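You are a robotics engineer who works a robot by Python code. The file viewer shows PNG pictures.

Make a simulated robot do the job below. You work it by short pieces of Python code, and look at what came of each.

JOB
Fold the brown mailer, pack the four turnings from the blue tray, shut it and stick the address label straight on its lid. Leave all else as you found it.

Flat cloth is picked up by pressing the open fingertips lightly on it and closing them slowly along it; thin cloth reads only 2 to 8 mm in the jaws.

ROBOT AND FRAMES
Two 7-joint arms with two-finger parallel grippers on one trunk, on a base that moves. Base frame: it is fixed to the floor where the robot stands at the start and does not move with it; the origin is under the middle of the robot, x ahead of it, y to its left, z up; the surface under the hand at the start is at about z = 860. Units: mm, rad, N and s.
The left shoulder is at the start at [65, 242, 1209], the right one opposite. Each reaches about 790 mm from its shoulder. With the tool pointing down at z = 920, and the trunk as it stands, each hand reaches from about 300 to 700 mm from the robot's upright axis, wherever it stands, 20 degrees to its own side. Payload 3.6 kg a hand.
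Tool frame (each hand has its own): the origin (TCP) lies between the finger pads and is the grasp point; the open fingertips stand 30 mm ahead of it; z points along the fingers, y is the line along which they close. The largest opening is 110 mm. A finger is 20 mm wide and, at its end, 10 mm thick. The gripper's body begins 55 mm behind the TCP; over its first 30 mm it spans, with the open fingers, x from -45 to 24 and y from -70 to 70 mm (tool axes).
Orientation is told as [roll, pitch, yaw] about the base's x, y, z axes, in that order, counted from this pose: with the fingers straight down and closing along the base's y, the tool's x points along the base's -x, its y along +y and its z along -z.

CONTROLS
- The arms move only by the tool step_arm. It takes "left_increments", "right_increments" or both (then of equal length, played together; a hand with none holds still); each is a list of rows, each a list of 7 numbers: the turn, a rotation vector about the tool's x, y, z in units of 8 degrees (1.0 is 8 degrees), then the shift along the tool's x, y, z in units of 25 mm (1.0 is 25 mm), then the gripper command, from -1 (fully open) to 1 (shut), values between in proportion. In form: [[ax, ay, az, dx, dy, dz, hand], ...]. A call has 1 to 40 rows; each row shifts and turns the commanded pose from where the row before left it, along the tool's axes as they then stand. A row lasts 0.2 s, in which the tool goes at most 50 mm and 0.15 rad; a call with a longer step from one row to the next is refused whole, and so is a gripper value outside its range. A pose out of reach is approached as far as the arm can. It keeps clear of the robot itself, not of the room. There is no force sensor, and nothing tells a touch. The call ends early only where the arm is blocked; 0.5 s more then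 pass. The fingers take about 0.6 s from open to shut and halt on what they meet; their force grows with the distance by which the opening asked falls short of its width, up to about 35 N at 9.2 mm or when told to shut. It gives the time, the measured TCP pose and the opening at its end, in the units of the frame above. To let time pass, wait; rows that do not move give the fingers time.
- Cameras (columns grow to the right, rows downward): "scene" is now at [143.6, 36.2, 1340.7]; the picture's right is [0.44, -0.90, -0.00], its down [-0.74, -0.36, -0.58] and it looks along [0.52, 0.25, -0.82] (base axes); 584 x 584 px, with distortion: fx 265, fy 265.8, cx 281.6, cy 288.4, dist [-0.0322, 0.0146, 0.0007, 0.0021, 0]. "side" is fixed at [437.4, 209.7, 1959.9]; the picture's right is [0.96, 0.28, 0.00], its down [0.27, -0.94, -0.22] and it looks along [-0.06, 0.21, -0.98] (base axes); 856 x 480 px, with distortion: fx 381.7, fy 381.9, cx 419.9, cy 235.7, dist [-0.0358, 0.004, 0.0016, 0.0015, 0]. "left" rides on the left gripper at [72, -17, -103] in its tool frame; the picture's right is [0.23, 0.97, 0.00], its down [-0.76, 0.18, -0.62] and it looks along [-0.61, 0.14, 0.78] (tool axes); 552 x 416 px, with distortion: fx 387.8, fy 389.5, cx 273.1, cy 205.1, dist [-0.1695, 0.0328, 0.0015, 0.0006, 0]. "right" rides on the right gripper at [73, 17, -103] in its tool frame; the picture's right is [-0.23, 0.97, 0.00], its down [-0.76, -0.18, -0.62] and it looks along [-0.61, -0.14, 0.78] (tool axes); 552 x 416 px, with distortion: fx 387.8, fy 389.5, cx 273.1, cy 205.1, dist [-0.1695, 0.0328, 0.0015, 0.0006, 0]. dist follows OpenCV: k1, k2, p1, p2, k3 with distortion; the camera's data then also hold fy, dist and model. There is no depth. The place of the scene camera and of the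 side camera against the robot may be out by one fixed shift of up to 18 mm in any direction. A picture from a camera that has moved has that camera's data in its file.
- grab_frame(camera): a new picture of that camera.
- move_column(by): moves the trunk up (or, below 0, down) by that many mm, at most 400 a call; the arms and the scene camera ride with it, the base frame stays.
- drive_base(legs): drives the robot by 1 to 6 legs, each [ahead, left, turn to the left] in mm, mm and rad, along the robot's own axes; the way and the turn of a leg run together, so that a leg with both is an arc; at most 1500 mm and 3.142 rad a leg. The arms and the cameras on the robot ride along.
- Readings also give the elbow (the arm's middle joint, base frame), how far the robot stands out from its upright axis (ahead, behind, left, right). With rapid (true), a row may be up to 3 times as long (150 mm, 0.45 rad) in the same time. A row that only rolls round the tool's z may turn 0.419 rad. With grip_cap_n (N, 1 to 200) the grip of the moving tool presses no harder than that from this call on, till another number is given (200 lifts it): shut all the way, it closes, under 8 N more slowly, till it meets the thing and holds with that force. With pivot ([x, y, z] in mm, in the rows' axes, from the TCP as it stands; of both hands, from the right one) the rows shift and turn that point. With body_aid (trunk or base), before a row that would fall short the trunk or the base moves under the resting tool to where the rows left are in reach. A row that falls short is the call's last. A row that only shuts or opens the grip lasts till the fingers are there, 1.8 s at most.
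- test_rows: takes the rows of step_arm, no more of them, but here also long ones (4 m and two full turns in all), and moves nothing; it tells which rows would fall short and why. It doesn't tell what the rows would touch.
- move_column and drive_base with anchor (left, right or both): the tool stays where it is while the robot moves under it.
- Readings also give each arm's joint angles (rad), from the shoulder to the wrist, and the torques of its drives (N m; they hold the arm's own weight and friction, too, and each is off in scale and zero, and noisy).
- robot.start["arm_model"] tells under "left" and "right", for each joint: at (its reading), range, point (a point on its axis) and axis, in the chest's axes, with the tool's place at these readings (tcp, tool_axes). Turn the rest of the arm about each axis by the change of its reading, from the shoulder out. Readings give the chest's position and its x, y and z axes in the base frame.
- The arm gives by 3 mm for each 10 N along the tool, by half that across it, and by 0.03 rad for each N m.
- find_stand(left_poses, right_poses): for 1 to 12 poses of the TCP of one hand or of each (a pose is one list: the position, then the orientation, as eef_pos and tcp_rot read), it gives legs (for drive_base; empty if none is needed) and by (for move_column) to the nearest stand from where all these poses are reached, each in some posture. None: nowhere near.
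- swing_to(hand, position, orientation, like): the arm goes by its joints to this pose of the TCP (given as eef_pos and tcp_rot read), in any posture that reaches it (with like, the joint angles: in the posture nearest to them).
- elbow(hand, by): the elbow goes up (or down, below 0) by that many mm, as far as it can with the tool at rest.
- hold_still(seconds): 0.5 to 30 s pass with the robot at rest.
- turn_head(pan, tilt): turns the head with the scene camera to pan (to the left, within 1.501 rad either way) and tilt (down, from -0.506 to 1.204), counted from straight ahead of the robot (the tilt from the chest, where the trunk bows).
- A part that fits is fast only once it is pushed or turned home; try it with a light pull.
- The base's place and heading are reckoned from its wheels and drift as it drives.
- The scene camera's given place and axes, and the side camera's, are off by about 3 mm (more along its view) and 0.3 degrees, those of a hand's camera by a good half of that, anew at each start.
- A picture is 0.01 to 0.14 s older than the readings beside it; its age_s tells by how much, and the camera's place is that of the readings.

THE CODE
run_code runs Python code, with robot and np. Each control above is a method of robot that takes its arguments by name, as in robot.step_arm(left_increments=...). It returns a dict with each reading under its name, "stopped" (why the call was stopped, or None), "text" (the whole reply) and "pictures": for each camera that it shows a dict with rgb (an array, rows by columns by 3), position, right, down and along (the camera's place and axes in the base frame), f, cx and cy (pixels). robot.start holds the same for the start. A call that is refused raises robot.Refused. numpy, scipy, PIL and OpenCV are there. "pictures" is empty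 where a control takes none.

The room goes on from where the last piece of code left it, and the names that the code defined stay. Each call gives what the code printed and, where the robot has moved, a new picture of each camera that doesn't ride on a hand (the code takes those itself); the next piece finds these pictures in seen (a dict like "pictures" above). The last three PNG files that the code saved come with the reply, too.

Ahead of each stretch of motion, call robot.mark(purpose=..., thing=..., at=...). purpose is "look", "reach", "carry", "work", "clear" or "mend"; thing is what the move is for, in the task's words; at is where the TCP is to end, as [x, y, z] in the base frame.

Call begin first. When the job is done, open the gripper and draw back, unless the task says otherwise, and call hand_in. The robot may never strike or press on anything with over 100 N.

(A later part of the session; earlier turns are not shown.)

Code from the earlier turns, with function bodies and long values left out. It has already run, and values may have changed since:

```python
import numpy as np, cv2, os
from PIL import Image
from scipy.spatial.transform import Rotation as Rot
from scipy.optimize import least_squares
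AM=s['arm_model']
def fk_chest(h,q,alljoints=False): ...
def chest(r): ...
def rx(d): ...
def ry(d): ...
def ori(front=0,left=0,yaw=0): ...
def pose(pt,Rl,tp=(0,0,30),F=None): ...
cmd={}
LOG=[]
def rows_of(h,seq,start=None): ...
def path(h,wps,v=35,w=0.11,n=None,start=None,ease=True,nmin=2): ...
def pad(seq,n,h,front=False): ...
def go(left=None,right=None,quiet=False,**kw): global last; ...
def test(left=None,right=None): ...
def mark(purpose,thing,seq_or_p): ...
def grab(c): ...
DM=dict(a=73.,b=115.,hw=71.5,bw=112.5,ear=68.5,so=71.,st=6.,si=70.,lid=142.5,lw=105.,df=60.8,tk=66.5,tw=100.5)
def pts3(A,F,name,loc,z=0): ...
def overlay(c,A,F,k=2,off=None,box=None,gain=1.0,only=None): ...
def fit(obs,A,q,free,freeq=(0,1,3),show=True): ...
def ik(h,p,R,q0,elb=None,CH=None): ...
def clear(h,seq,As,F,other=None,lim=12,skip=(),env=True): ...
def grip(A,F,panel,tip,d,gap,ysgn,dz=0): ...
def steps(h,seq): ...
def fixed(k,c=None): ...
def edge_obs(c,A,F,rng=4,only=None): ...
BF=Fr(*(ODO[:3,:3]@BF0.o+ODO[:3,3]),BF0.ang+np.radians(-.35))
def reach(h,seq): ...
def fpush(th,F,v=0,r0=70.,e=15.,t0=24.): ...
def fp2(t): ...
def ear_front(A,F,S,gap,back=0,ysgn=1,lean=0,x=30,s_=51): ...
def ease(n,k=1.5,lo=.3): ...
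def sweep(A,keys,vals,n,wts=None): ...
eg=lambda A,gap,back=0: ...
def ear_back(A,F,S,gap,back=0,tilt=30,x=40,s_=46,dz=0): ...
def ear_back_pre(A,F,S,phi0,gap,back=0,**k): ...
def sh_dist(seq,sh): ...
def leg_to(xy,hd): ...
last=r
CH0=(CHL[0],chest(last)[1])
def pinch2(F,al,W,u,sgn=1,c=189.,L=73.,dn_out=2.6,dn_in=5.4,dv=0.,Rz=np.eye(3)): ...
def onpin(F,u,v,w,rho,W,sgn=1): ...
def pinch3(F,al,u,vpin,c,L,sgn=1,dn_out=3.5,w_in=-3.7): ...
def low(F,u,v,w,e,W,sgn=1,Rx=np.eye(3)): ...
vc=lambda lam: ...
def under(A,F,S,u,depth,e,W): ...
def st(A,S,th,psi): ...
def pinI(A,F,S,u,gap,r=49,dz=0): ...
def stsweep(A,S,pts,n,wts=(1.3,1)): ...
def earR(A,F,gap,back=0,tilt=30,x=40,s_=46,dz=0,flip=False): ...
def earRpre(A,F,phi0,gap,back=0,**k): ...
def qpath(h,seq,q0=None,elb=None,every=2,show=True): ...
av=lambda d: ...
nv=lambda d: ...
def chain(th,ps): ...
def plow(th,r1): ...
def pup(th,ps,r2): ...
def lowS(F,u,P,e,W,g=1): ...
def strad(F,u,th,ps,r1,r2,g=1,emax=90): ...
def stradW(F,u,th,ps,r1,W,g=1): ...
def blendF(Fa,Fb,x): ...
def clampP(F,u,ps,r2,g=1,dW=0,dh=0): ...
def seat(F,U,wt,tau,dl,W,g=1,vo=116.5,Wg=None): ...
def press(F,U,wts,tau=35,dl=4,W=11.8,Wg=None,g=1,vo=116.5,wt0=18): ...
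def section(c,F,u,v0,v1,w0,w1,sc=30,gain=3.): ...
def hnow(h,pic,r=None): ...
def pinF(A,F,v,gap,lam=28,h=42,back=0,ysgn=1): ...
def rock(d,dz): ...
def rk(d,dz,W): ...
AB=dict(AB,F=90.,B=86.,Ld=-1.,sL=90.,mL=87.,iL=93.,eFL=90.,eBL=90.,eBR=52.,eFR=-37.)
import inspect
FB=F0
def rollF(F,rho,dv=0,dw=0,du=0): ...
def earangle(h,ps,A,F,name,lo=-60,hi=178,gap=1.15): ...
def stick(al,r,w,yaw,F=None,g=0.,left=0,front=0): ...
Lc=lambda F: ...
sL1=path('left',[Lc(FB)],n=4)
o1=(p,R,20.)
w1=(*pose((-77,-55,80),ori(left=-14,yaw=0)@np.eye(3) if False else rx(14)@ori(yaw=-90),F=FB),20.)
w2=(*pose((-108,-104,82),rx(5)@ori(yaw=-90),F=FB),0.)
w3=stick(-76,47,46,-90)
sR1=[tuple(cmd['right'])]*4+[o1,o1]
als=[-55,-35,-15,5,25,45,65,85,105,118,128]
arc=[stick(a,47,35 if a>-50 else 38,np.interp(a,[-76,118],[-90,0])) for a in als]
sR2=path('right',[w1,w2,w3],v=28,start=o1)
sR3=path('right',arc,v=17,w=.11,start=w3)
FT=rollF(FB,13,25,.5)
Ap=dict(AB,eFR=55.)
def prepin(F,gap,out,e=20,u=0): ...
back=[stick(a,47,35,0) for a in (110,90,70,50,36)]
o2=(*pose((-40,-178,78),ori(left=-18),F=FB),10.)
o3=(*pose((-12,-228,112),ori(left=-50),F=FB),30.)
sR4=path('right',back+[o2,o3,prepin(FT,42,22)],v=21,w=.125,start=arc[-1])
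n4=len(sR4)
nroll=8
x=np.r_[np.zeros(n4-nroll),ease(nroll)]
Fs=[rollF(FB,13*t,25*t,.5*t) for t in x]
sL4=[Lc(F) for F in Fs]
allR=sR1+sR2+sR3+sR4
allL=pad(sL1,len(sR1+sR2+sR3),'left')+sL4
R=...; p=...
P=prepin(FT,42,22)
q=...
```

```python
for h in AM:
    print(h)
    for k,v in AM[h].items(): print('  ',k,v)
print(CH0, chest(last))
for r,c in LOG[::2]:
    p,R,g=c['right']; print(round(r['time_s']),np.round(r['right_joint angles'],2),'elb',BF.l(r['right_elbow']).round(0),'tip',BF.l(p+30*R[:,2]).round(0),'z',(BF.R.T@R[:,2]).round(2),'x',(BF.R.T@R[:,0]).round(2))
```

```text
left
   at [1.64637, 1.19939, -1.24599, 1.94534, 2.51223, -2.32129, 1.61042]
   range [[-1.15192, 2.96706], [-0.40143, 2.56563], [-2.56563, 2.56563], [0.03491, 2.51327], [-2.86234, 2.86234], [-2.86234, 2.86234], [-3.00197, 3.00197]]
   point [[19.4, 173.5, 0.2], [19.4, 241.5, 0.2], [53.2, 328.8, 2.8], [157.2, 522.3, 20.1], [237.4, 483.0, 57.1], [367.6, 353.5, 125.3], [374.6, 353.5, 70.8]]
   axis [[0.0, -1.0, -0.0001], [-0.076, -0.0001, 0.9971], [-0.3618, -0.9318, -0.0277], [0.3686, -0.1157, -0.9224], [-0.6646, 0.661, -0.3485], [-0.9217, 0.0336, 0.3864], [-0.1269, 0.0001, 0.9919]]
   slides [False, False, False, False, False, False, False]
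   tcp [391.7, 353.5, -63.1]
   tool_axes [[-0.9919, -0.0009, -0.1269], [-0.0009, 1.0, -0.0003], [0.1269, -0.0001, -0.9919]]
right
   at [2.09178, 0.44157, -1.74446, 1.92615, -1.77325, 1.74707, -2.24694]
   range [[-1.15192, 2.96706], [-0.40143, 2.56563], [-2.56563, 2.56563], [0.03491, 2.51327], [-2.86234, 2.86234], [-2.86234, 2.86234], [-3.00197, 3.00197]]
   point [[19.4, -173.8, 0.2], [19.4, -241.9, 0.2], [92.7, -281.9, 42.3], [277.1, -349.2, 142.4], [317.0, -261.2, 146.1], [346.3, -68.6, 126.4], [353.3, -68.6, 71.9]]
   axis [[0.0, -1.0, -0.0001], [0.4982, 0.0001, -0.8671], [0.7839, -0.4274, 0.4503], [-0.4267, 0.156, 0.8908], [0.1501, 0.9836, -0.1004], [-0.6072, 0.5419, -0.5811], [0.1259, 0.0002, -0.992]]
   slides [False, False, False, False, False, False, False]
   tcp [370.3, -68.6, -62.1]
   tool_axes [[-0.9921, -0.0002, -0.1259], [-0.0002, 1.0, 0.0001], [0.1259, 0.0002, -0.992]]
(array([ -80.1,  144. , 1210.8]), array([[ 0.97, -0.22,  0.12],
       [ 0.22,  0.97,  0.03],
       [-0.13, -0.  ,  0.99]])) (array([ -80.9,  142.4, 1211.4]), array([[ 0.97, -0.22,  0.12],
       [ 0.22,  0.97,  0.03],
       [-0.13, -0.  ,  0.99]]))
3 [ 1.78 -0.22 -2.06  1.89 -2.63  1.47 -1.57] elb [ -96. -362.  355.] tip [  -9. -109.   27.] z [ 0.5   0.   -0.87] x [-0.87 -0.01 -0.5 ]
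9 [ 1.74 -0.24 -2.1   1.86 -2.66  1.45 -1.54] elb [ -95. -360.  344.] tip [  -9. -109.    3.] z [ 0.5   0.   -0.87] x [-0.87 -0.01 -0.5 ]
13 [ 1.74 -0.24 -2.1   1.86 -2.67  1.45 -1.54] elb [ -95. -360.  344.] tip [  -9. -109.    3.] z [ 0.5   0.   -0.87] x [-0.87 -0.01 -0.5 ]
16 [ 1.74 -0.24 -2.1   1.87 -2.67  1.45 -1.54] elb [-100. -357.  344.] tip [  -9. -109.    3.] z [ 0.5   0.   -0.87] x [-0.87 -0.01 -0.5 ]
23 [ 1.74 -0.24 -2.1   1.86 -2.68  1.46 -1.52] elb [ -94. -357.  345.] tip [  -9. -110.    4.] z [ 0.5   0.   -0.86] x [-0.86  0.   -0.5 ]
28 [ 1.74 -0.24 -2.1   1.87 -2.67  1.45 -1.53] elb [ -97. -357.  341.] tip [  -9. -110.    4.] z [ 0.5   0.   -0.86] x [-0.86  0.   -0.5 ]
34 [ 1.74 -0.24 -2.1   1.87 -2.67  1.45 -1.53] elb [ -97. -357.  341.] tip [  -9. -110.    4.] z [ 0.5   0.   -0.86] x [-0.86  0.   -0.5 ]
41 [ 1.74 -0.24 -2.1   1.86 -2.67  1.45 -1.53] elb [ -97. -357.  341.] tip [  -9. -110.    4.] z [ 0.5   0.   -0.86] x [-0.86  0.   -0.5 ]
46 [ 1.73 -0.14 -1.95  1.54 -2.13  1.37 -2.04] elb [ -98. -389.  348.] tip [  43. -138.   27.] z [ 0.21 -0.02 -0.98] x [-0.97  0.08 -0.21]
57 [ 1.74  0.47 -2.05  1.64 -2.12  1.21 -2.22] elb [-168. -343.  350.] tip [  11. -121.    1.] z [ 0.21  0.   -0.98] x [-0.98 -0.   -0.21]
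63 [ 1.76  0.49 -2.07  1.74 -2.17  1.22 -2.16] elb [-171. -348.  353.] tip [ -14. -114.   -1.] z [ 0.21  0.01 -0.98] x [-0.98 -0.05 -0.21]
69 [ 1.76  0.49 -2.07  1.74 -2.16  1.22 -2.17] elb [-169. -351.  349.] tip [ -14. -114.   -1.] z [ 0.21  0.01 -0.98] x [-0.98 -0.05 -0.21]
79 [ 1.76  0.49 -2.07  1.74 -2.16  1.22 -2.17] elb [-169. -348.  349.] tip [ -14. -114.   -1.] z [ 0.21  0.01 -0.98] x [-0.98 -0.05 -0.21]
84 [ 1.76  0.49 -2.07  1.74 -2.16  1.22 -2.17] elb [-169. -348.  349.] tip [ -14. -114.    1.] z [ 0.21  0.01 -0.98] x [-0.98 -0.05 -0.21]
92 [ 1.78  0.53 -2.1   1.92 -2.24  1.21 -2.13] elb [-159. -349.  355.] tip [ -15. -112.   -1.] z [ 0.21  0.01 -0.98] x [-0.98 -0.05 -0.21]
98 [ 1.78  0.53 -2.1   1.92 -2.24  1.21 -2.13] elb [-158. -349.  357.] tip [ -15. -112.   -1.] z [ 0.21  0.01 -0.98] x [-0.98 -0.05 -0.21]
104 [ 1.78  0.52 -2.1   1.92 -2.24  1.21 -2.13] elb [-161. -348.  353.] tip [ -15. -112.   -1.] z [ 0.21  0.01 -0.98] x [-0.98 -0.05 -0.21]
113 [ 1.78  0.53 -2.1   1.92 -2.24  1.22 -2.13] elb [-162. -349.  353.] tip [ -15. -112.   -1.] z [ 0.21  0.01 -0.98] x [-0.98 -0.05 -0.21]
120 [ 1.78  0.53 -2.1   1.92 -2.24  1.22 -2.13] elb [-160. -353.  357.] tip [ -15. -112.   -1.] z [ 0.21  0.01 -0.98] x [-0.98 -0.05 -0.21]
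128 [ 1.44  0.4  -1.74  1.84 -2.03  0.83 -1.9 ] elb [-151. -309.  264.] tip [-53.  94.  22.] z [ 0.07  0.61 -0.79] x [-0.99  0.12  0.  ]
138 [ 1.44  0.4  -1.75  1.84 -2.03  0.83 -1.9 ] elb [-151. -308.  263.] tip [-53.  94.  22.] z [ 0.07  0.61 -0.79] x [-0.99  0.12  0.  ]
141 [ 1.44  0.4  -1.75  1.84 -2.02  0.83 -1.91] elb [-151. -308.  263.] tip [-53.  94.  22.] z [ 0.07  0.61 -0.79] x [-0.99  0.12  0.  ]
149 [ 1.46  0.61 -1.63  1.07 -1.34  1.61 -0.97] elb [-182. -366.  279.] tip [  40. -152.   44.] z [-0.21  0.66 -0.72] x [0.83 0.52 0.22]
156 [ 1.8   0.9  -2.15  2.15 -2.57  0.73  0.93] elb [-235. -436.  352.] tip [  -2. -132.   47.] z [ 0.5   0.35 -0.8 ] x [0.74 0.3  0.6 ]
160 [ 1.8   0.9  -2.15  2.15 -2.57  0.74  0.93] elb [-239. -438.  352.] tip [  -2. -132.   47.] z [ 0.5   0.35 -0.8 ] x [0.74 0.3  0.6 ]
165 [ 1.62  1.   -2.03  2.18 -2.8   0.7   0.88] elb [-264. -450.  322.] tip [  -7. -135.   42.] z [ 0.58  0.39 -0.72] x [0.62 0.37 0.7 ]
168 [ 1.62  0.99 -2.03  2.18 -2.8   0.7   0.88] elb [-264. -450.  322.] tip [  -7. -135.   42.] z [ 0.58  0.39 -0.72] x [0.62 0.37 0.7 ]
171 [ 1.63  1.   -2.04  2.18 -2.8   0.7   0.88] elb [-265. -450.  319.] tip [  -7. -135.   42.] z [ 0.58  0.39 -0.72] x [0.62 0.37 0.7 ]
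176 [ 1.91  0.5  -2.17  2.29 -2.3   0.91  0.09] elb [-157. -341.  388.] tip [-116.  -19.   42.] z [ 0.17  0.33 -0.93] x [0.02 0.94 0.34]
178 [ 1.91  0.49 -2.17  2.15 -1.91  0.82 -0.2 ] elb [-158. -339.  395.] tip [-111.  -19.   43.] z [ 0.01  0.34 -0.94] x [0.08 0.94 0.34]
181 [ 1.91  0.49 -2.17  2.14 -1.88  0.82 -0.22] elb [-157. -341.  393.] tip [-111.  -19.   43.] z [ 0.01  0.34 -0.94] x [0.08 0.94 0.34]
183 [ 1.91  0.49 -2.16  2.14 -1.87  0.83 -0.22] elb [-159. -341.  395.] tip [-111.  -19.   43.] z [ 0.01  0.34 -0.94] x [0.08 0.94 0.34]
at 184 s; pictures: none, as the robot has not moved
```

```python
RNG=np.array(AM['right']['range'])
def ik2(h,p,R,q0,elbz,CH=None):
    cp,cR=CH or CH0; pt=cR.T@(p-cp); Rt=cR.T@R
    def f(q):
        a,b,J=fk_chest(h,q,True)
        return np.r_[a-pt,200*Rot.from_matrix(b@Rt.T).as_rotvec(),.1*(BF.l(cp+cR@J[3][0])[2]-elbz)]
    r=least_squares(f,np.array(q0,float)); a,b,J=fk_chest(h,r.x,True)
    return r.x,np.abs(r.fun[:6]).max(),BF.l(cp+cR@J[3][0])
FBs=rollF(FB,0,25,0)
for nm,tip,e in (('pin',(0,-215,85),20),('low',(0,-174,22),10)):
  for tau in (0,25,45):
    R=FBs.R@rx(90-e)@ori(front=tau); p=FBs.w(tip)-30*R[:,2]
    q=np.array([1.65,1.16,-2.1,1.5,-.51,1.35,-4.01]); out=[]
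    for ez in (380,330,280,230,180,130):
        q,er,el=ik2('right',p,R,q,ez); out.append((ez,q.round(1).tolist(),round(er,1)))
    print(nm,tau); [print('   ',o) for o in out]
```

```text
pin 0
    (380, [2.0, 0.9, -2.7, 1.6, 0.0, 1.2, -4.3], np.float64(0.0))
    (330, [1.7, 1.1, -2.2, 1.6, -0.4, 1.1, -4.0], np.float64(0.0))
    (280, [1.3, 1.1, -1.6, 1.6, -0.7, 1.2, -3.7], np.float64(0.0))
    (230, [0.8, 1.1, -1.0, 1.6, -1.0, 1.3, -3.6], np.float64(0.0))
    (180, [0.6, 0.9, -0.6, 1.6, -1.4, 1.5, -3.5], np.float64(0.0))
    (130, [0.4, 0.7, -0.2, 1.6, -1.7, 1.8, -3.5], np.float64(0.0))
pin 25
    (380, [2.1, 1.1, -2.8, 2.0, 0.7, 0.7, -4.8], np.float64(0.0))
    (330, [1.7, 1.3, -2.3, 2.0, 0.2, 0.5, -4.3], np.float64(0.0))
    (280, [0.9, 1.3, -1.3, 2.0, -0.4, 0.5, -3.7], np.float64(0.0))
    (230, [0.3, 1.2, -0.6, 2.0, -0.9, 0.6, -3.4], np.float64(0.0))
    (180, [0.1, 1.0, -0.3, 2.0, -1.3, 0.8, -3.2], np.float64(0.0))
    (130, [0.0, 0.8, -0.1, 2.0, -1.6, 1.1, -3.1], np.float64(0.0))
pin 45
    (380, [2.1, 1.0, -2.9, 2.2, -11.1, 1.0, 6.9], np.float64(0.0))
    (330, [1.8, 1.3, -2.5, 2.2, -11.1, 0.6, 6.9], np.float64(0.0))
    (280, [0.7, 1.4, -1.3, 2.2, -11.1, 0.3, 7.0], np.float64(0.0))
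    (230, [0.0, 1.2, -0.5, 2.2, -12.1, 0.0, 8.1], np.float64(0.0))
    (180, [-0.2, 1.0, -0.2, 2.2, -14.2, 0.3, 9.9], np.float64(0.0))
    (130, [-0.2, 0.8, -0.0, 2.2, -14.3, 0.6, 9.8], np.float64(0.0))
low 0
    (380, [1.8, 0.3, -3.2, 1.4, 0.6, 1.8, -5.1], np.float64(0.4))
    (330, [1.7, 0.2, -3.4, 1.4, 0.7, 2.0, -5.2], np.float64(0.0))
    (280, [1.6, -0.2, -3.9, 1.4, 0.4, 3.0, -6.0], np.float64(0.0))
    (230, [1.5, -0.2, -3.9, 1.4, 0.3, 3.1, -6.1], np.float64(0.5))
    (180, [1.5, -0.2, -3.9, 1.4, 0.3, 3.1, -6.1], np.float64(0.9))
    (130, [1.5, -0.2, -3.9, 1.4, 0.3, 3.1, -6.1], np.float64(1.4))
low 25
    (380, [1.8, 0.4, -3.2, 1.8, 1.1, 1.7, -5.4], np.float64(0.3))
    (330, [1.7, 0.7, -2.8, 1.8, 1.0, 1.2, -5.2], np.float64(0.0))
    (280, [1.4, 1.0, -2.2, 1.8, 0.6, 0.8, -4.8], np.float64(0.0))
    (230, [0.9, 1.1, -1.5, 1.8, 0.1, 0.6, -4.3], np.float64(0.0))
    (180, [0.4, 1.0, -0.9, 1.8, -0.5, 0.6, -3.9], np.float64(0.0))
    (130, [0.1, 0.8, -0.5, 1.8, -1.1, 0.8, -3.5], np.float64(0.0))
low 45
    (380, [1.7, 0.3, -3.2, 2.0, 1.4, 1.9, -5.8], np.float64(0.5))
    (330, [1.7, 0.3, -3.2, 2.0, 1.4, 1.9, -5.8], np.float64(0.0))
    (280, [1.6, -0.2, -3.6, 2.0, 0.9, 3.1, -6.3], np.float64(0.1))
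    (230, [1.6, -0.2, -3.6, 2.0, 0.9, 3.1, -6.3], np.float64(0.6))
    (180, [1.6, -0.2, -3.6, 2.0, 0.9, 3.1, -6.3], np.float64(1.1))
    (130, [1.6, -0.2, -3.6, 2.0, 0.9, 3.1, -6.3], np.float64(1.6))
at 184 s; pictures: none, as the robot has not moved
```

```python
FLIP=np.diag([-1.,-1,1])
def Rr(e,tau): return rx(90-e)@ori(front=tau)@FLIP
def pinR(A,F,gap,u=0,r=48,tau=20,dz=0,back=0):
    d=np.array([-np.sin(np.radians(tau)),-np.cos(np.radians(tau))])
    return grip(A,F,'iR',np.array([u,-r])+back*d,d,gap,-1,dz)
def prepin(F,gap,out,e=20,u=0,tau=20):
    E=pts3(Ap,F,'iR',(u-20*np.tan(np.radians(tau)),-DM['si']))[0]; R=FB.R@Rr(e,tau); P=E-R[:,2]*out
    return (P-30*R[:,2],R,float(gap))
als=[-55,-35,-15,5,25,45,65,85,105,118,127]
w3=stick(-76,47,46,-90)
arc=[stick(a,47,35 if a>-50 else 38,np.interp(a,[-76,20,127],[-90,-90,-115]),front=np.interp(a,[-76,20,127],[0,0,3])) for a in als]
sR3=path('right',arc,v=18,w=.11,start=w3)
back=[stick(a,47,35,y,front=f) for a,y,f in ((110,-119,4),(90,-125,6),(70,-131,8),(50,-137,10),(36,-143,12))]
o2=(*pose((-36,-178,78),rx(18)@ry(-16)@ori(yaw=-162),F=FB),10.)
o3=(*pose((-16,-228,114),rx(48)@ry(-20)@ori(yaw=-178),F=FB),30.)
sR4=path('right',back+[o2,o3,prepin(FT,42,22)],v=21,w=.135,start=arc[-1])
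print(len(sL1),len(sR1),len(sR2),len(sR3),len(sR4))
n4=len(sR4); nroll=8; x=np.r_[np.zeros(n4-nroll),ease(nroll)]
Fs=[rollF(FB,13*t,25*t,.5*t) for t in x]
sL4=[Lc(F) for F in Fs]
clear('right',sR3,AB,FB,('left',Lc(FB)),lim=14,skip=('eFR',))
clear('right',sR4,Ap,Fs,('left',sL4),lim=20,skip=('eFR',))
print([earangle('right',q,AB,FB,'eFR') for q in sR3]); print([earangle('right',q,AB,F,'eFR') for q,F in zip(sR4,Fs)])
allR=sR1+sR2+sR3+sR4; allL=pad(sL1,len(sR1+sR2+sR3),'left')+sL4
print(steps('right',allR),steps('left',allL))
FBs=rollF(FB,0,25,0)
later=[pinR(st(Ap,'R',0,7),FT,0)]+[pinR(st(Ap,'R',t,p_),FBs,0) for t,p_ in ((0,45),(0,100),(0,45),(45,25),(90,0),(45,36))]
later+=[(*pose((28,-v,w),Rr(e,25),F=FBs),0.) for v,w,e in ((204,110,65),(211,90,43),(196,75,20),(174,76,10),(136,100,10),(113,70,60),(113,30,90))]+[(*pose((30,-113,20),Rr(90,38),F=FBs),0.)]
r=robot.test_rows(right_increments=rows_of('right',allR[::3]+later)); print(r['text'])
qpath('right',allR[::3]+later,every=2);
```

```text
4 6 7 12 19
right clear: {}
right clear: {'f+/iR': (17.6, 17)}
[np.float64(-48.0), np.float64(-27.0), np.float64(-10.0), np.float64(9.0), np.float64(31.0), np.float64(49.0), np.float64(65.0), np.float64(78.0), np.float64(105.0), np.float64(127.0), np.float64(143.0), np.float64(149.0)]
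[np.float64(141.0), np.float64(123.0), np.float64(102.0), np.float64(75.0), np.float64(55.0), np.float64(48.0), np.float64(46.0), np.float64(35.0), None, None, None, None, None, None, None, None, None, None, None]
(np.float64(0.12), np.float64(28.8)) (np.float64(0.031), np.float64(5.1))
every row is in reach
0 [ 1.92  0.5  -2.16  2.15 -1.87  0.83 -0.21] 0.0 [-159. -342.  393.]
2 [ 1.95  0.5  -2.16  2.16 -1.84  0.86 -0.23] 0.0 [-162. -343.  404.]
4 [ 2.11  0.49 -2.34  2.36 -2.    1.09 -0.13] 0.0 [-172. -342.  442.]
6 [ 2.1   0.56 -2.38  2.15 -1.87  1.05 -0.42] 0.0 [-183. -360.  434.]
8 [ 2.    0.38 -2.24  2.05 -1.91  1.12  0.12] 0.0 [-147. -308.  420.]
10 [ 1.99  0.73 -2.27  2.3  -2.32  1.16  0.74] 0.0 [-207. -401.  400.]
12 [ 1.97  1.31 -2.14  2.26 -1.78  0.78  0.53] 0.0 [-355. -487.  360.]
14 [ 1.54  1.44 -1.97  1.89 -0.37  0.77 -0.72] 0.0 [-396. -493.  325.]
16 [ 2.07  1.09 -2.65  2.03 -0.26  0.19 -0.51] 0.0 [-303. -468.  381.]
18 [ 2.12  1.05 -2.72  2.03  0.07  0.19 -0.81] 0.0 [-294. -463.  390.]
20 [ 2.78 -0.37 -2.85  2.2   0.68  0.05 -0.27] 0.0 [-252.  -81.  588.]
22 [ 2.53  0.57 -2.92  2.22  0.29 -0.15 -0.49] 0.0 [-246. -367.  525.]
24 [ 1.7   1.15 -2.29  1.89  0.42  0.52 -1.26] 0.0 [-311. -473.  328.]
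26 [ 1.51  1.08 -2.09  1.94  0.67  0.53 -1.45] 0.0 [-293. -462.  302.]
28 [ 2.01  0.32 -2.35  2.08  1.27 -1.11 -0.87] 0.0 [-141. -293.  421.]
29 [ 1.89  0.31 -2.36  2.16  0.98 -1.39 -0.53] 0.0 [-134. -292.  385.]
at 184 s; pictures: scene, side
```

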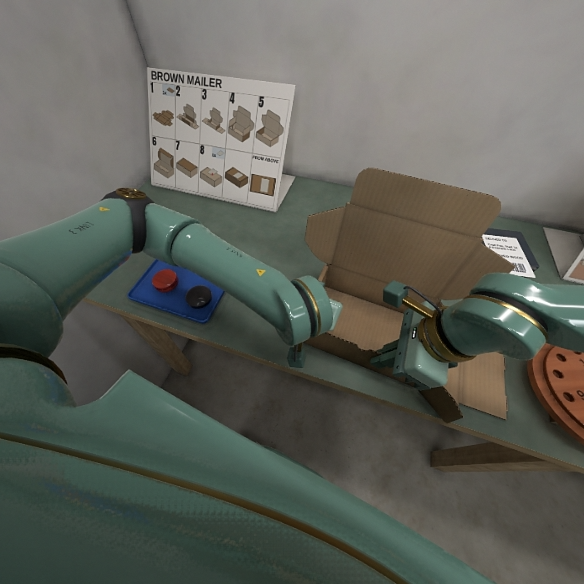

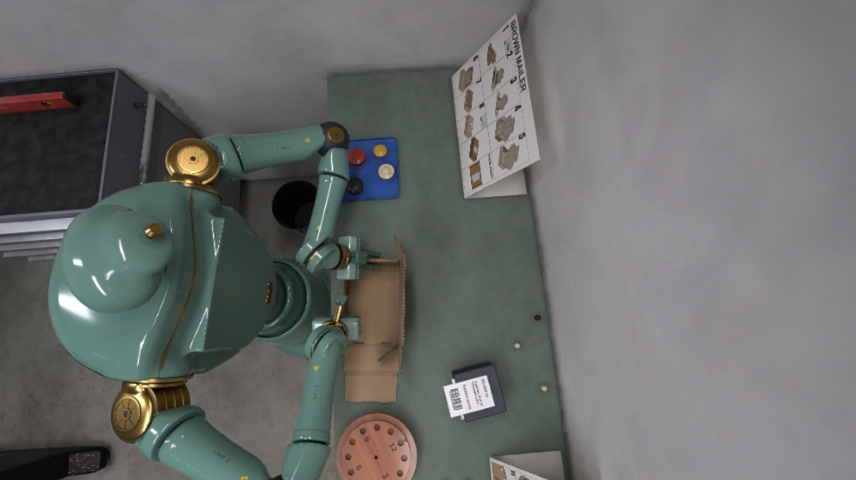

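```python
def qfam(seq,q0,ez):
    q=np.array(q0,float); o=[]
    for p,R,g in seq:
        q,e,el=ik2('right',p,R,q,ez); o.append(q)
    return np.array(o)
Ast=[st(Ap,'R',t,p_) for t,p_ in ((0,20),(0,32),(0,45),(0,60),(0,80),(0,100),(0,80),(0,60),(0,45),(20,38),(45,25),(70,12),(90,0))]
for tau,u in ((0,-35),(8,-25),(20,0)):
    seq=[pinR(a,FBs,0,u,tau=tau) for a in Ast]
    for ez in (300,350,400):
        Q=qfam(seq,[1.6,1.2,-2.1,1.7,-.5,1.1,-.8],ez); print(tau,ez,'q6',Q[:,5].round(1).tolist(),'q5',Q[:,4].round(1).tolist())
    clear('right',seq,Ast,FBs,lim=25,skip=('iR','mR'))
```

```text
0 300 q6 [1.2, 1.0, 1.0, 1.2, 1.6, 2.0, 1.6, 1.2, 1.0, 1.2, 1.6, 1.9, 2.2] q5 [-0.3, -0.8, -1.3, -1.7, -2.2, -2.5, -2.2, -1.7, -1.3, -1.7, -2.0, -2.3, -2.4]
0 350 q6 [1.3, 0.9, 0.8, 0.9, 1.3, 1.8, 1.3, 0.9, 0.8, 1.0, 1.3, 1.7, 1.9] q5 [0.2, -0.3, -0.9, -1.5, -2.0, -2.3, -2.0, -1.5, -0.9, -1.5, -1.8, -2.0, -2.2]
0 400 q6 [1.6, 1.8, 1.9, 1.8, 1.5, 1.1, 1.5, 1.8, 1.9, 2.0, 1.9, 1.8, 1.6] q5 [0.5, 0.8, 1.0, 1.1, 1.2, 1.1, 1.2, 1.1, 1.0, 1.0, 1.1, 1.0, 1.0]
right clear: {'body/clock': (-21.8, 0), 'cam/clock': (-3.0, 0), 'body/table': (-2.6, 0), 'wrist/clock': (1.3, 0), 'f+/table': (8.8, 0), 'f+/clock': (12.2, 0), 'cam/dR': (18.1, 5), 'f-/table': (18.2, 0), 'f-/eFR': (18.8, 5)}
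8 300 q6 [1.0, 0.8, 0.8, 1.0, 1.5, 2.0, 1.5, 1.0, 0.8, 1.1, 1.5, 1.9, 2.1] q5 [-0.2, -0.7, -1.3, -1.8, -2.3, -2.6, -2.3, -1.8, -1.3, -1.8, -2.1, -2.4, -2.5]
8 350 q6 [1.1, 0.7, 0.6, 0.8, 1.3, 1.7, 1.3, 0.8, 0.6, 0.9, 1.2, 1.6, 1.9] q5 [0.3, -0.2, -0.9, -1.7, -2.2, -2.4, -2.2, -1.7, -0.9, -1.6, -2.0, -2.2, -2.3]
8 400 q6 [1.5, 1.8, 1.9, 1.8, 1.4, 1.0, 1.4, 1.8, 1.9, 1.9, 1.9, 1.7, 1.5] q5 [0.7, 1.0, 1.1, 1.3, 1.4, 1.3, 1.4, 1.3, 1.1, 1.2, 1.2, 1.2, 1.1]
right clear: {'body/clock': (-21.0, 0), 'body/table': (-4.1, 0), 'cam/clock': (0.4, 0), 'wrist/clock': (0.8, 0), 'f+/table': (8.3, 0), 'f+/clock': (12.4, 0), 'f-/table': (17.7, 0), 'f-/eFR': (17.9, 5)}
20 300 q6 [0.8, 0.5, 0.5, 0.8, 1.4, 1.9, 1.4, 0.8, 0.5, 0.9, 1.3, 1.8, 2.1] q5 [0.1, -0.5, -1.4, -2.1, -2.5, -2.8, -2.5, -2.1, -1.4, -2.0, -2.3, -2.6, -2.7]
20 350 q6 [1.0, 0.5, 0.3, 0.6, 1.2, 1.7, 1.2, 0.6, 0.3, 0.7, 1.1, 1.6, 1.8] q5 [0.6, 0.2, -1.0, -2.0, -2.4, -2.6, -2.4, -2.0, -1.0, -1.9, -2.2, -2.4, -2.5]
20 400 q6 [1.5, 1.8, 1.9, 1.8, 1.4, 0.9, 1.4, 1.8, 1.9, 1.9, 1.8, 1.5, 1.3] q5 [0.9, 1.2, 1.3, 1.5, 1.7, 1.7, 1.7, 1.5, 1.3, 1.5, 1.5, 1.5, 1.4]
right clear: {'body/clock': (-21.3, 0), 'body/table': (-7.4, 0), 'wrist/clock': (-1.7, 0), 'cam/clock': (3.8, 0), 'f+/table': (7.6, 0), 'f+/clock': (11.0, 0), 'f-/table': (17.0, 0), 'f-/eFR': (18.4, 5), 'f-/eBR': (20.1, 5)}
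at 184 s; pictures: none, as the robot has not moved
```

```python
UP=-32.
def pinR(A,F,gap,u=UP,r=48,tau=0,dz=0,back=0):
    d=np.array([-np.sin(np.radians(tau)),-np.cos(np.radians(tau))])
    return grip(A,F,'iR',np.array([u,-r])+back*d,d,gap,-1,dz)
sR3=path('right',arc,v=15,w=.11,start=w3)
mark('reach','front right ear of the mailer',sR2)
r=go(sL1,sR1+sR2,grip_cap_n=18)
pL=grab('left'); pR=grab('right'); pD=grab('side'); pS=grab('scene')
cS=fixed('scene',pS); cD=fixed('side',pD)
Image.fromarray(overlay(cS,AB,FB,4,box=(290,150,540,440),gain=1.25)).save('a.png')
Image.fromarray(np.hstack([pL['rgb'],overlay(hnow('right',pR),AB,FB,1,only=('F','eFR','sR'))])).save('b.png')
```

```text
t 188.4 rows 13
left cmd tip [-14.5 115.6  28.7] | eef-cmd [1.  0.6 1. ] fk-cmd [0.7 1.  2.3] rot [ 0.3 -0.1  0. ] open 9.4 q [1.267, 0.569, -1.655, 2.229, 1.155, -2.019, 2.377] elbow [-103.  411.  230.]
right cmd tip [-163.6 -111.9   45.7] | eef-cmd [ 1.5 -0.9 -0.3] fk-cmd [ 2.  -1.1  1.7] rot [-0.   0.3 -0.1] open 0.0 q [2.07, 0.525, -2.297, 2.356, -2.019, 1.138, -0.169] elbow [-172. -349.  433.]
at 188 s; pictures: scene, side, a.png, b.png
```

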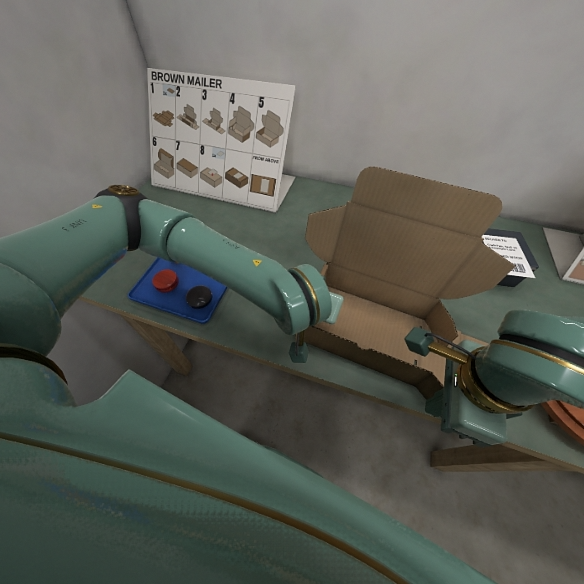

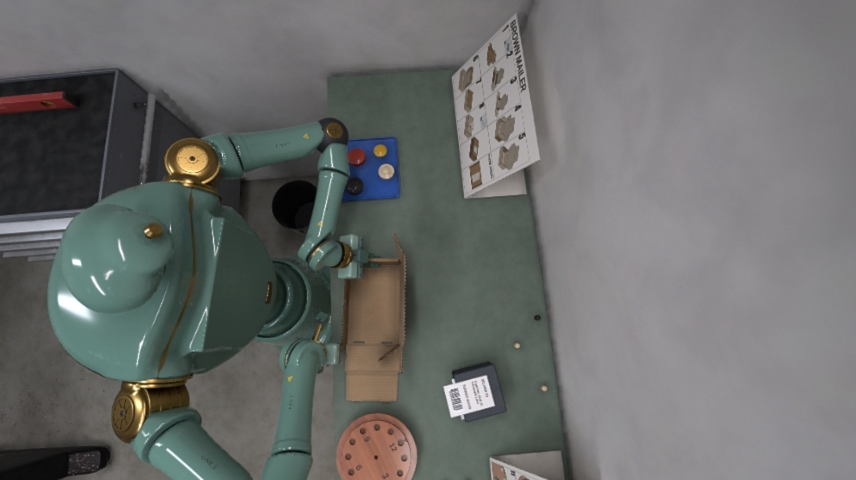

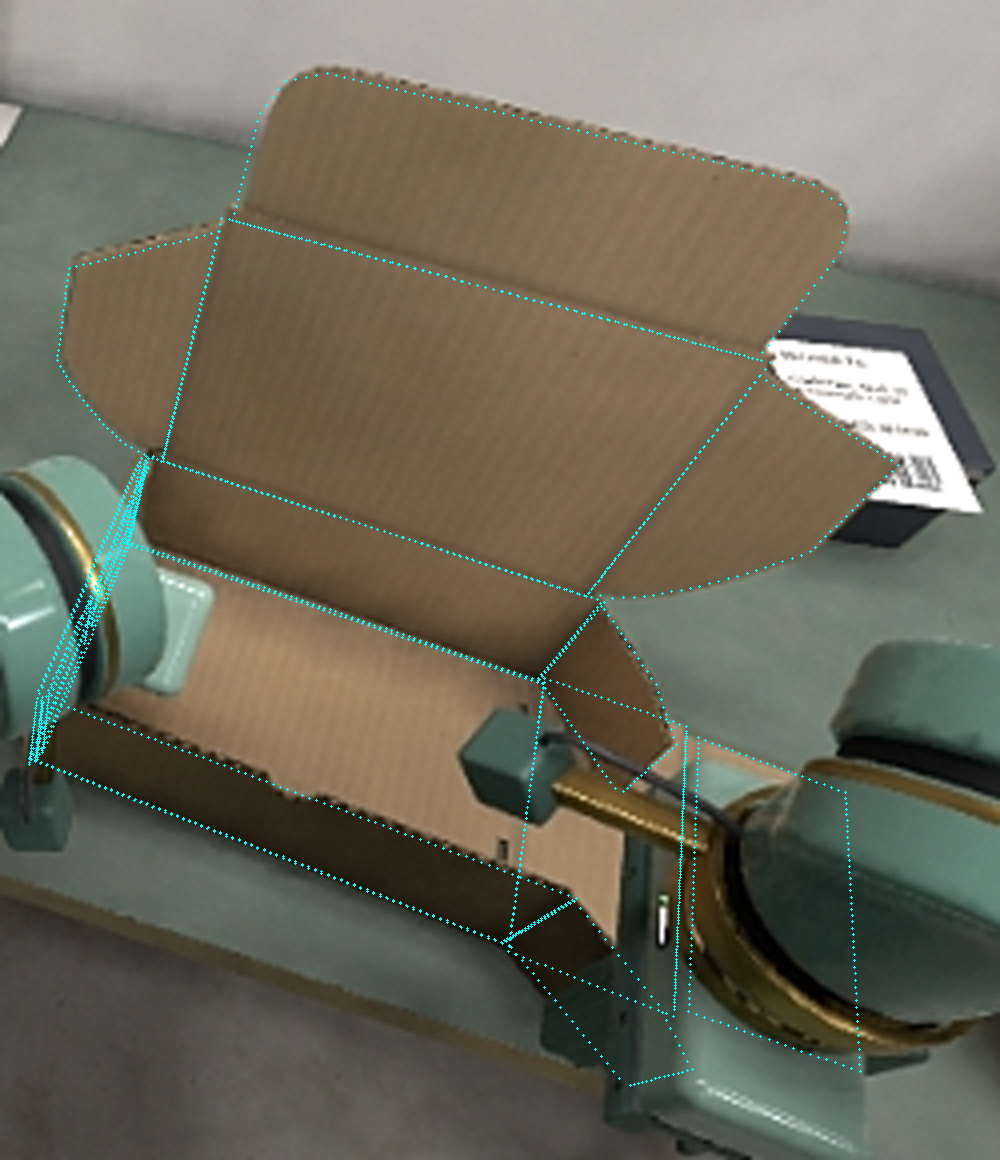

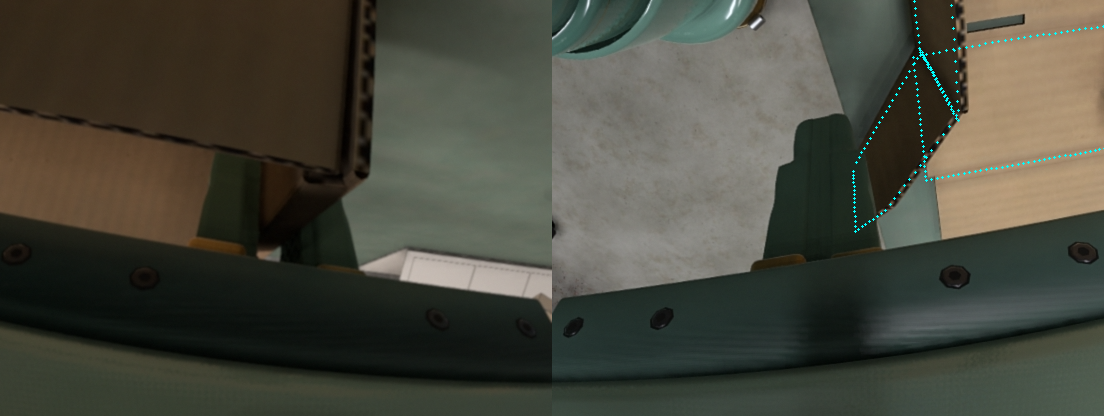

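```python
back=[stick(a,47,35,y,front=f) for a,y,f in ((110,-119,4),(90,-125,6),(70,-131,8),(50,-137,9),(36,-143,9))]
sRb=path('right',back,v=16,w=.12,start=arc[-1])
clear('right',sR3+sRb,AB,FB,('left',Lc(FB)),lim=20,skip=('eFR',))
mark('work','front right ear of the mailer',sRb)
r=go(None,sR3+[sR3[-1]]+sRb)
pR=grab('right'); pD=grab('side'); pS=grab('scene')
cS=fixed('scene',pS); cD=fixed('side',pD)
Image.fromarray(overlay(cS,Ap,FB,4,box=(290,150,540,440),gain=1.25)).save('a.png')
Image.fromarray(overlay(hnow('right',pR),Ap,FB,2,only=('F','eFR','sR','eBR'))).save('b.png')
```

```text
right clear: {'f-/F': (18.2, 13)}
t 193.2 rows 22
right cmd tip [ -92.6 -143.9   34.7] | eef-cmd [-1.2 -0.5 -0.2] fk-cmd [-0.2  0.2  0. ] rot [-0.1  0.2 -0.1] open 0.0 q [1.897, 0.695, -2.154, 2.239, -2.278, 1.318, 0.559] elbow [-194. -392.  383.]
at 193 s; pictures: scene, side, a.png, b.png
```

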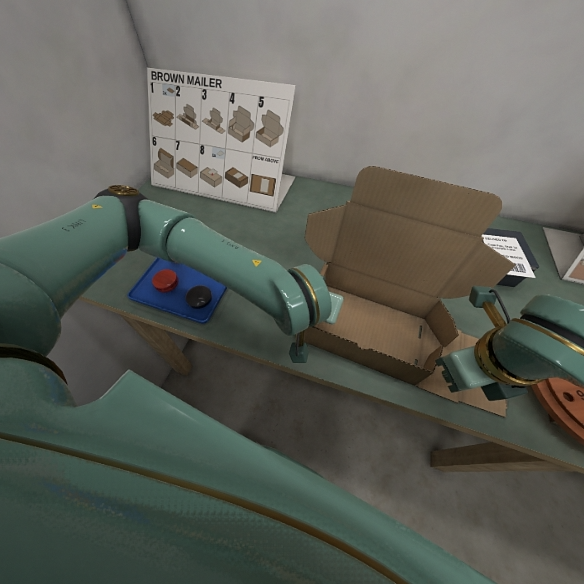

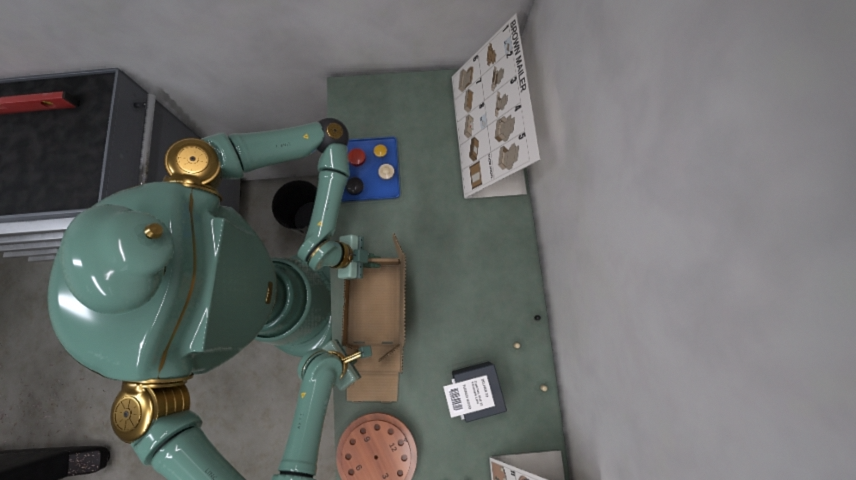

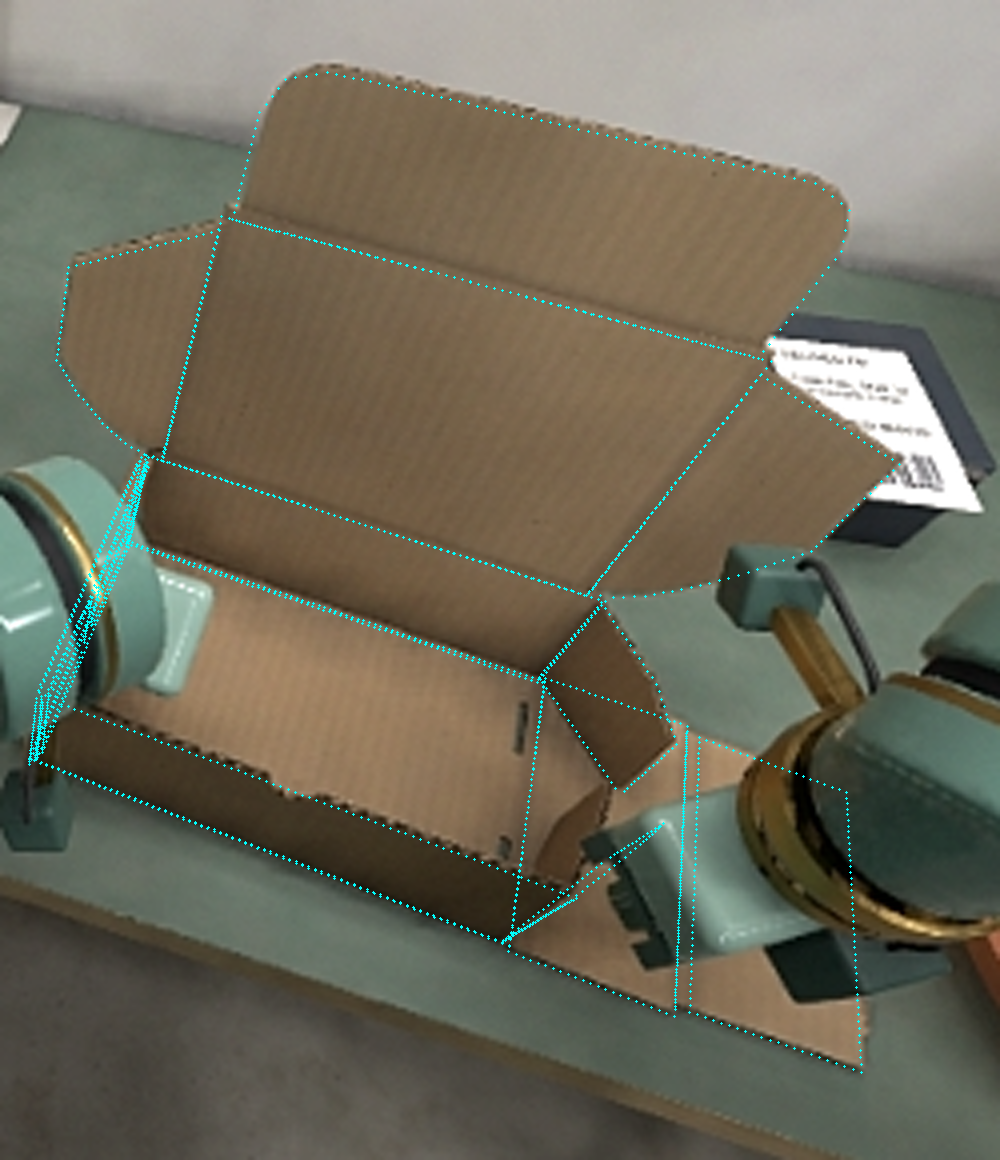

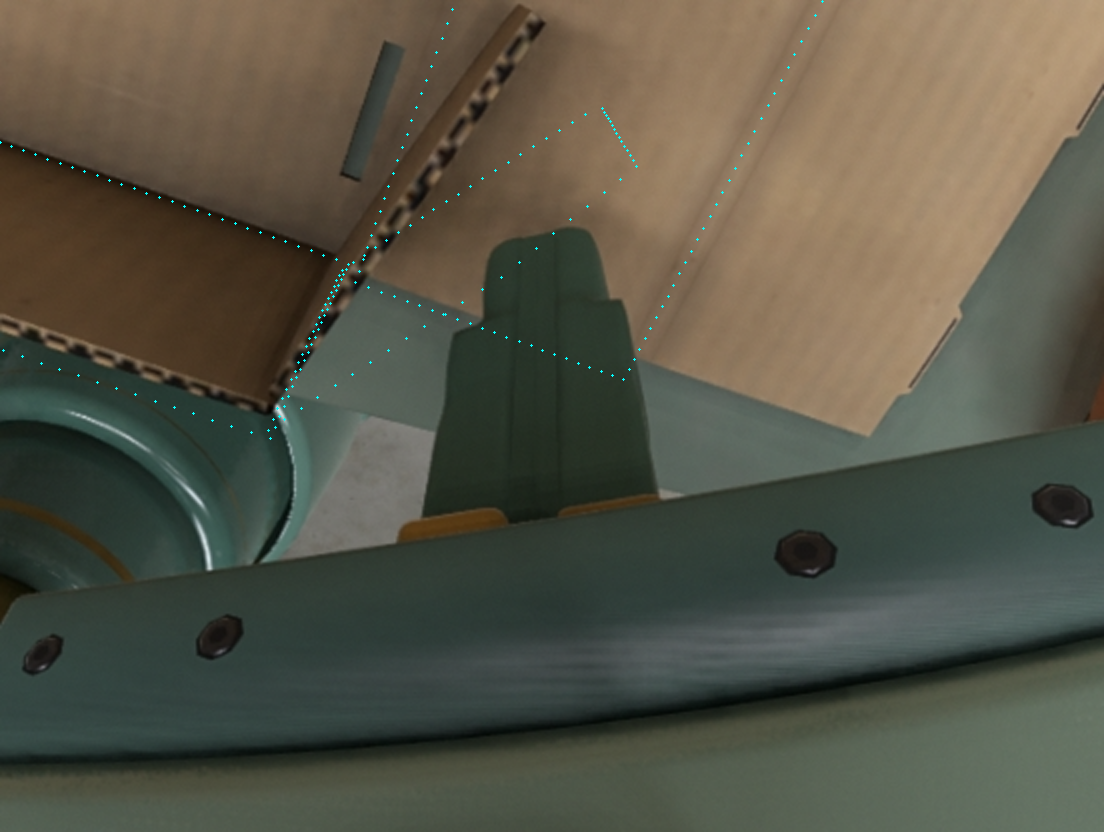

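```python
cR=hnow('right',pR)
A2,F2=fit([(cR,'eFR',(-7.5,-68.5),(260,3)),(cR,'eFR',(-53.5,-68.5),(269,11)),(cR,'F',(-72,-113.3),(136,203)),(cR,'iR',(-68,-68.2),(433,217.5)),(cR,'F',(0,-113.3),(166,128))],dict(Ap,eFR=78.,F=90.),FB.q,['eFR','F'],(0,1))
Ap=dict(Ap,eFR=A2['eFR'],F=A2['F'],B=85.5)
def prepin(F,gap,out,e=20,u=UP):
    E=pts3(Ap,F,'iR',(u,-DM['si']))[0]; R=FB.R@Rr(e,0); P=E-R[:,2]*out
    return (P-30*R[:,2],R,float(gap))
o2=(*pose((-46,-180,76),rx(17)@ry(-8)@ori(yaw=-162),F=FB),10.)
o3=(*pose((-36,-228,116),rx(48)@ry(-3)@ori(yaw=-178),F=FB),30.)
sR4=path('right',[o2,o3,prepin(FT,42,22)],v=24,w=.125)
n4=len(sR4); nroll=8; x=np.r_[np.zeros(n4-nroll),ease(nroll)]
Fs=[rollF(FB,13*t,25*t,.5*t) for t in x]; sL4=[Lc(F) for F in Fs]
clear('right',sR4,Ap,Fs,('left',sL4),lim=25); print(n4,steps('right',sR4)); test(sL4,sR4);
```

```text
{'eFR': 74.2, 'F': 91.0} frame [-33.3   4.7  -0.3  -4.3   0.    0. ] res [2.3 3.2 1.9 1.2 6.1]
right clear: {'f-/eFR': (15.4, 0), 'f+/iR': (21.8, 13), 'f+/eFR': (23.5, 0)}
15 (np.float64(0.111), np.float64(13.8))
every row is in reach
at 193 s; pictures: scene, side
```

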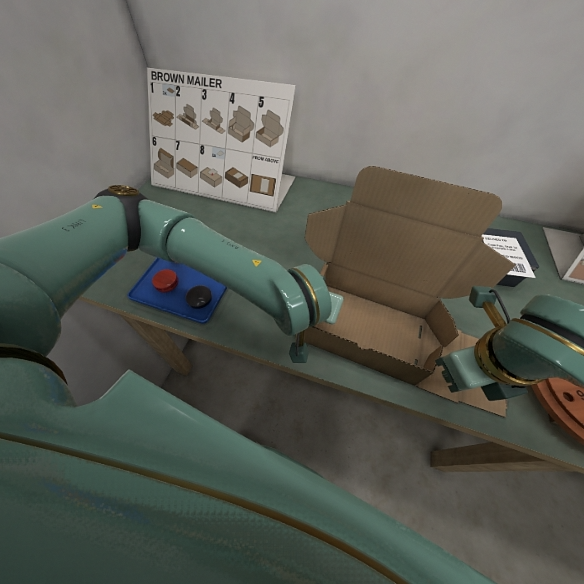

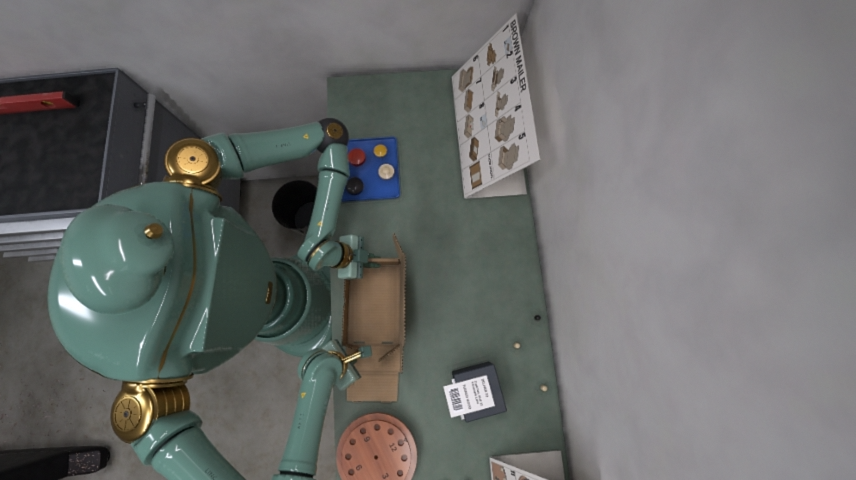

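```python
mark('reach','right inner wall of the mailer',sR4)
r=go(sL4,sR4,grip_cap_n=18)
pR=grab('right'); pD=grab('side'); pS=grab('scene')
cS=fixed('scene',pS); cD=fixed('side',pD); cR=hnow('right',pR)
Image.fromarray(overlay(cS,Ap,FT,4,box=(260,150,540,440),gain=1.25)).save('a.png')
Image.fromarray(overlay(cR,Ap,FT,2,only=('F','eFR','sR','eBR','iR'))).save('b.png')
```

```text
t 196.6 rows 15
left cmd tip [-12.2 147.2  29.4] | eef-cmd [0.4 1.6 1.1] fk-cmd [0.9 2.  1.4] rot [ 0.  -0.1  0.1] open 9.4 q [1.197, 0.838, -1.6, 2.335, 0.892, -1.597, 2.201] elbow [-142.  486.  238.]
right cmd tip [ -85.4 -240.2   93.8] | eef-cmd [-0.2 -0.3 -0.1] fk-cmd [1.3 1.6 0.1] rot [ 0.1 -0.1 -0.4] open 42.0 q [1.429, 1.288, -1.82, 1.634, -0.646, 1.306, -0.768] elbow [-351. -487.  310.]
at 197 s; pictures: scene, side, a.png, b.png
```

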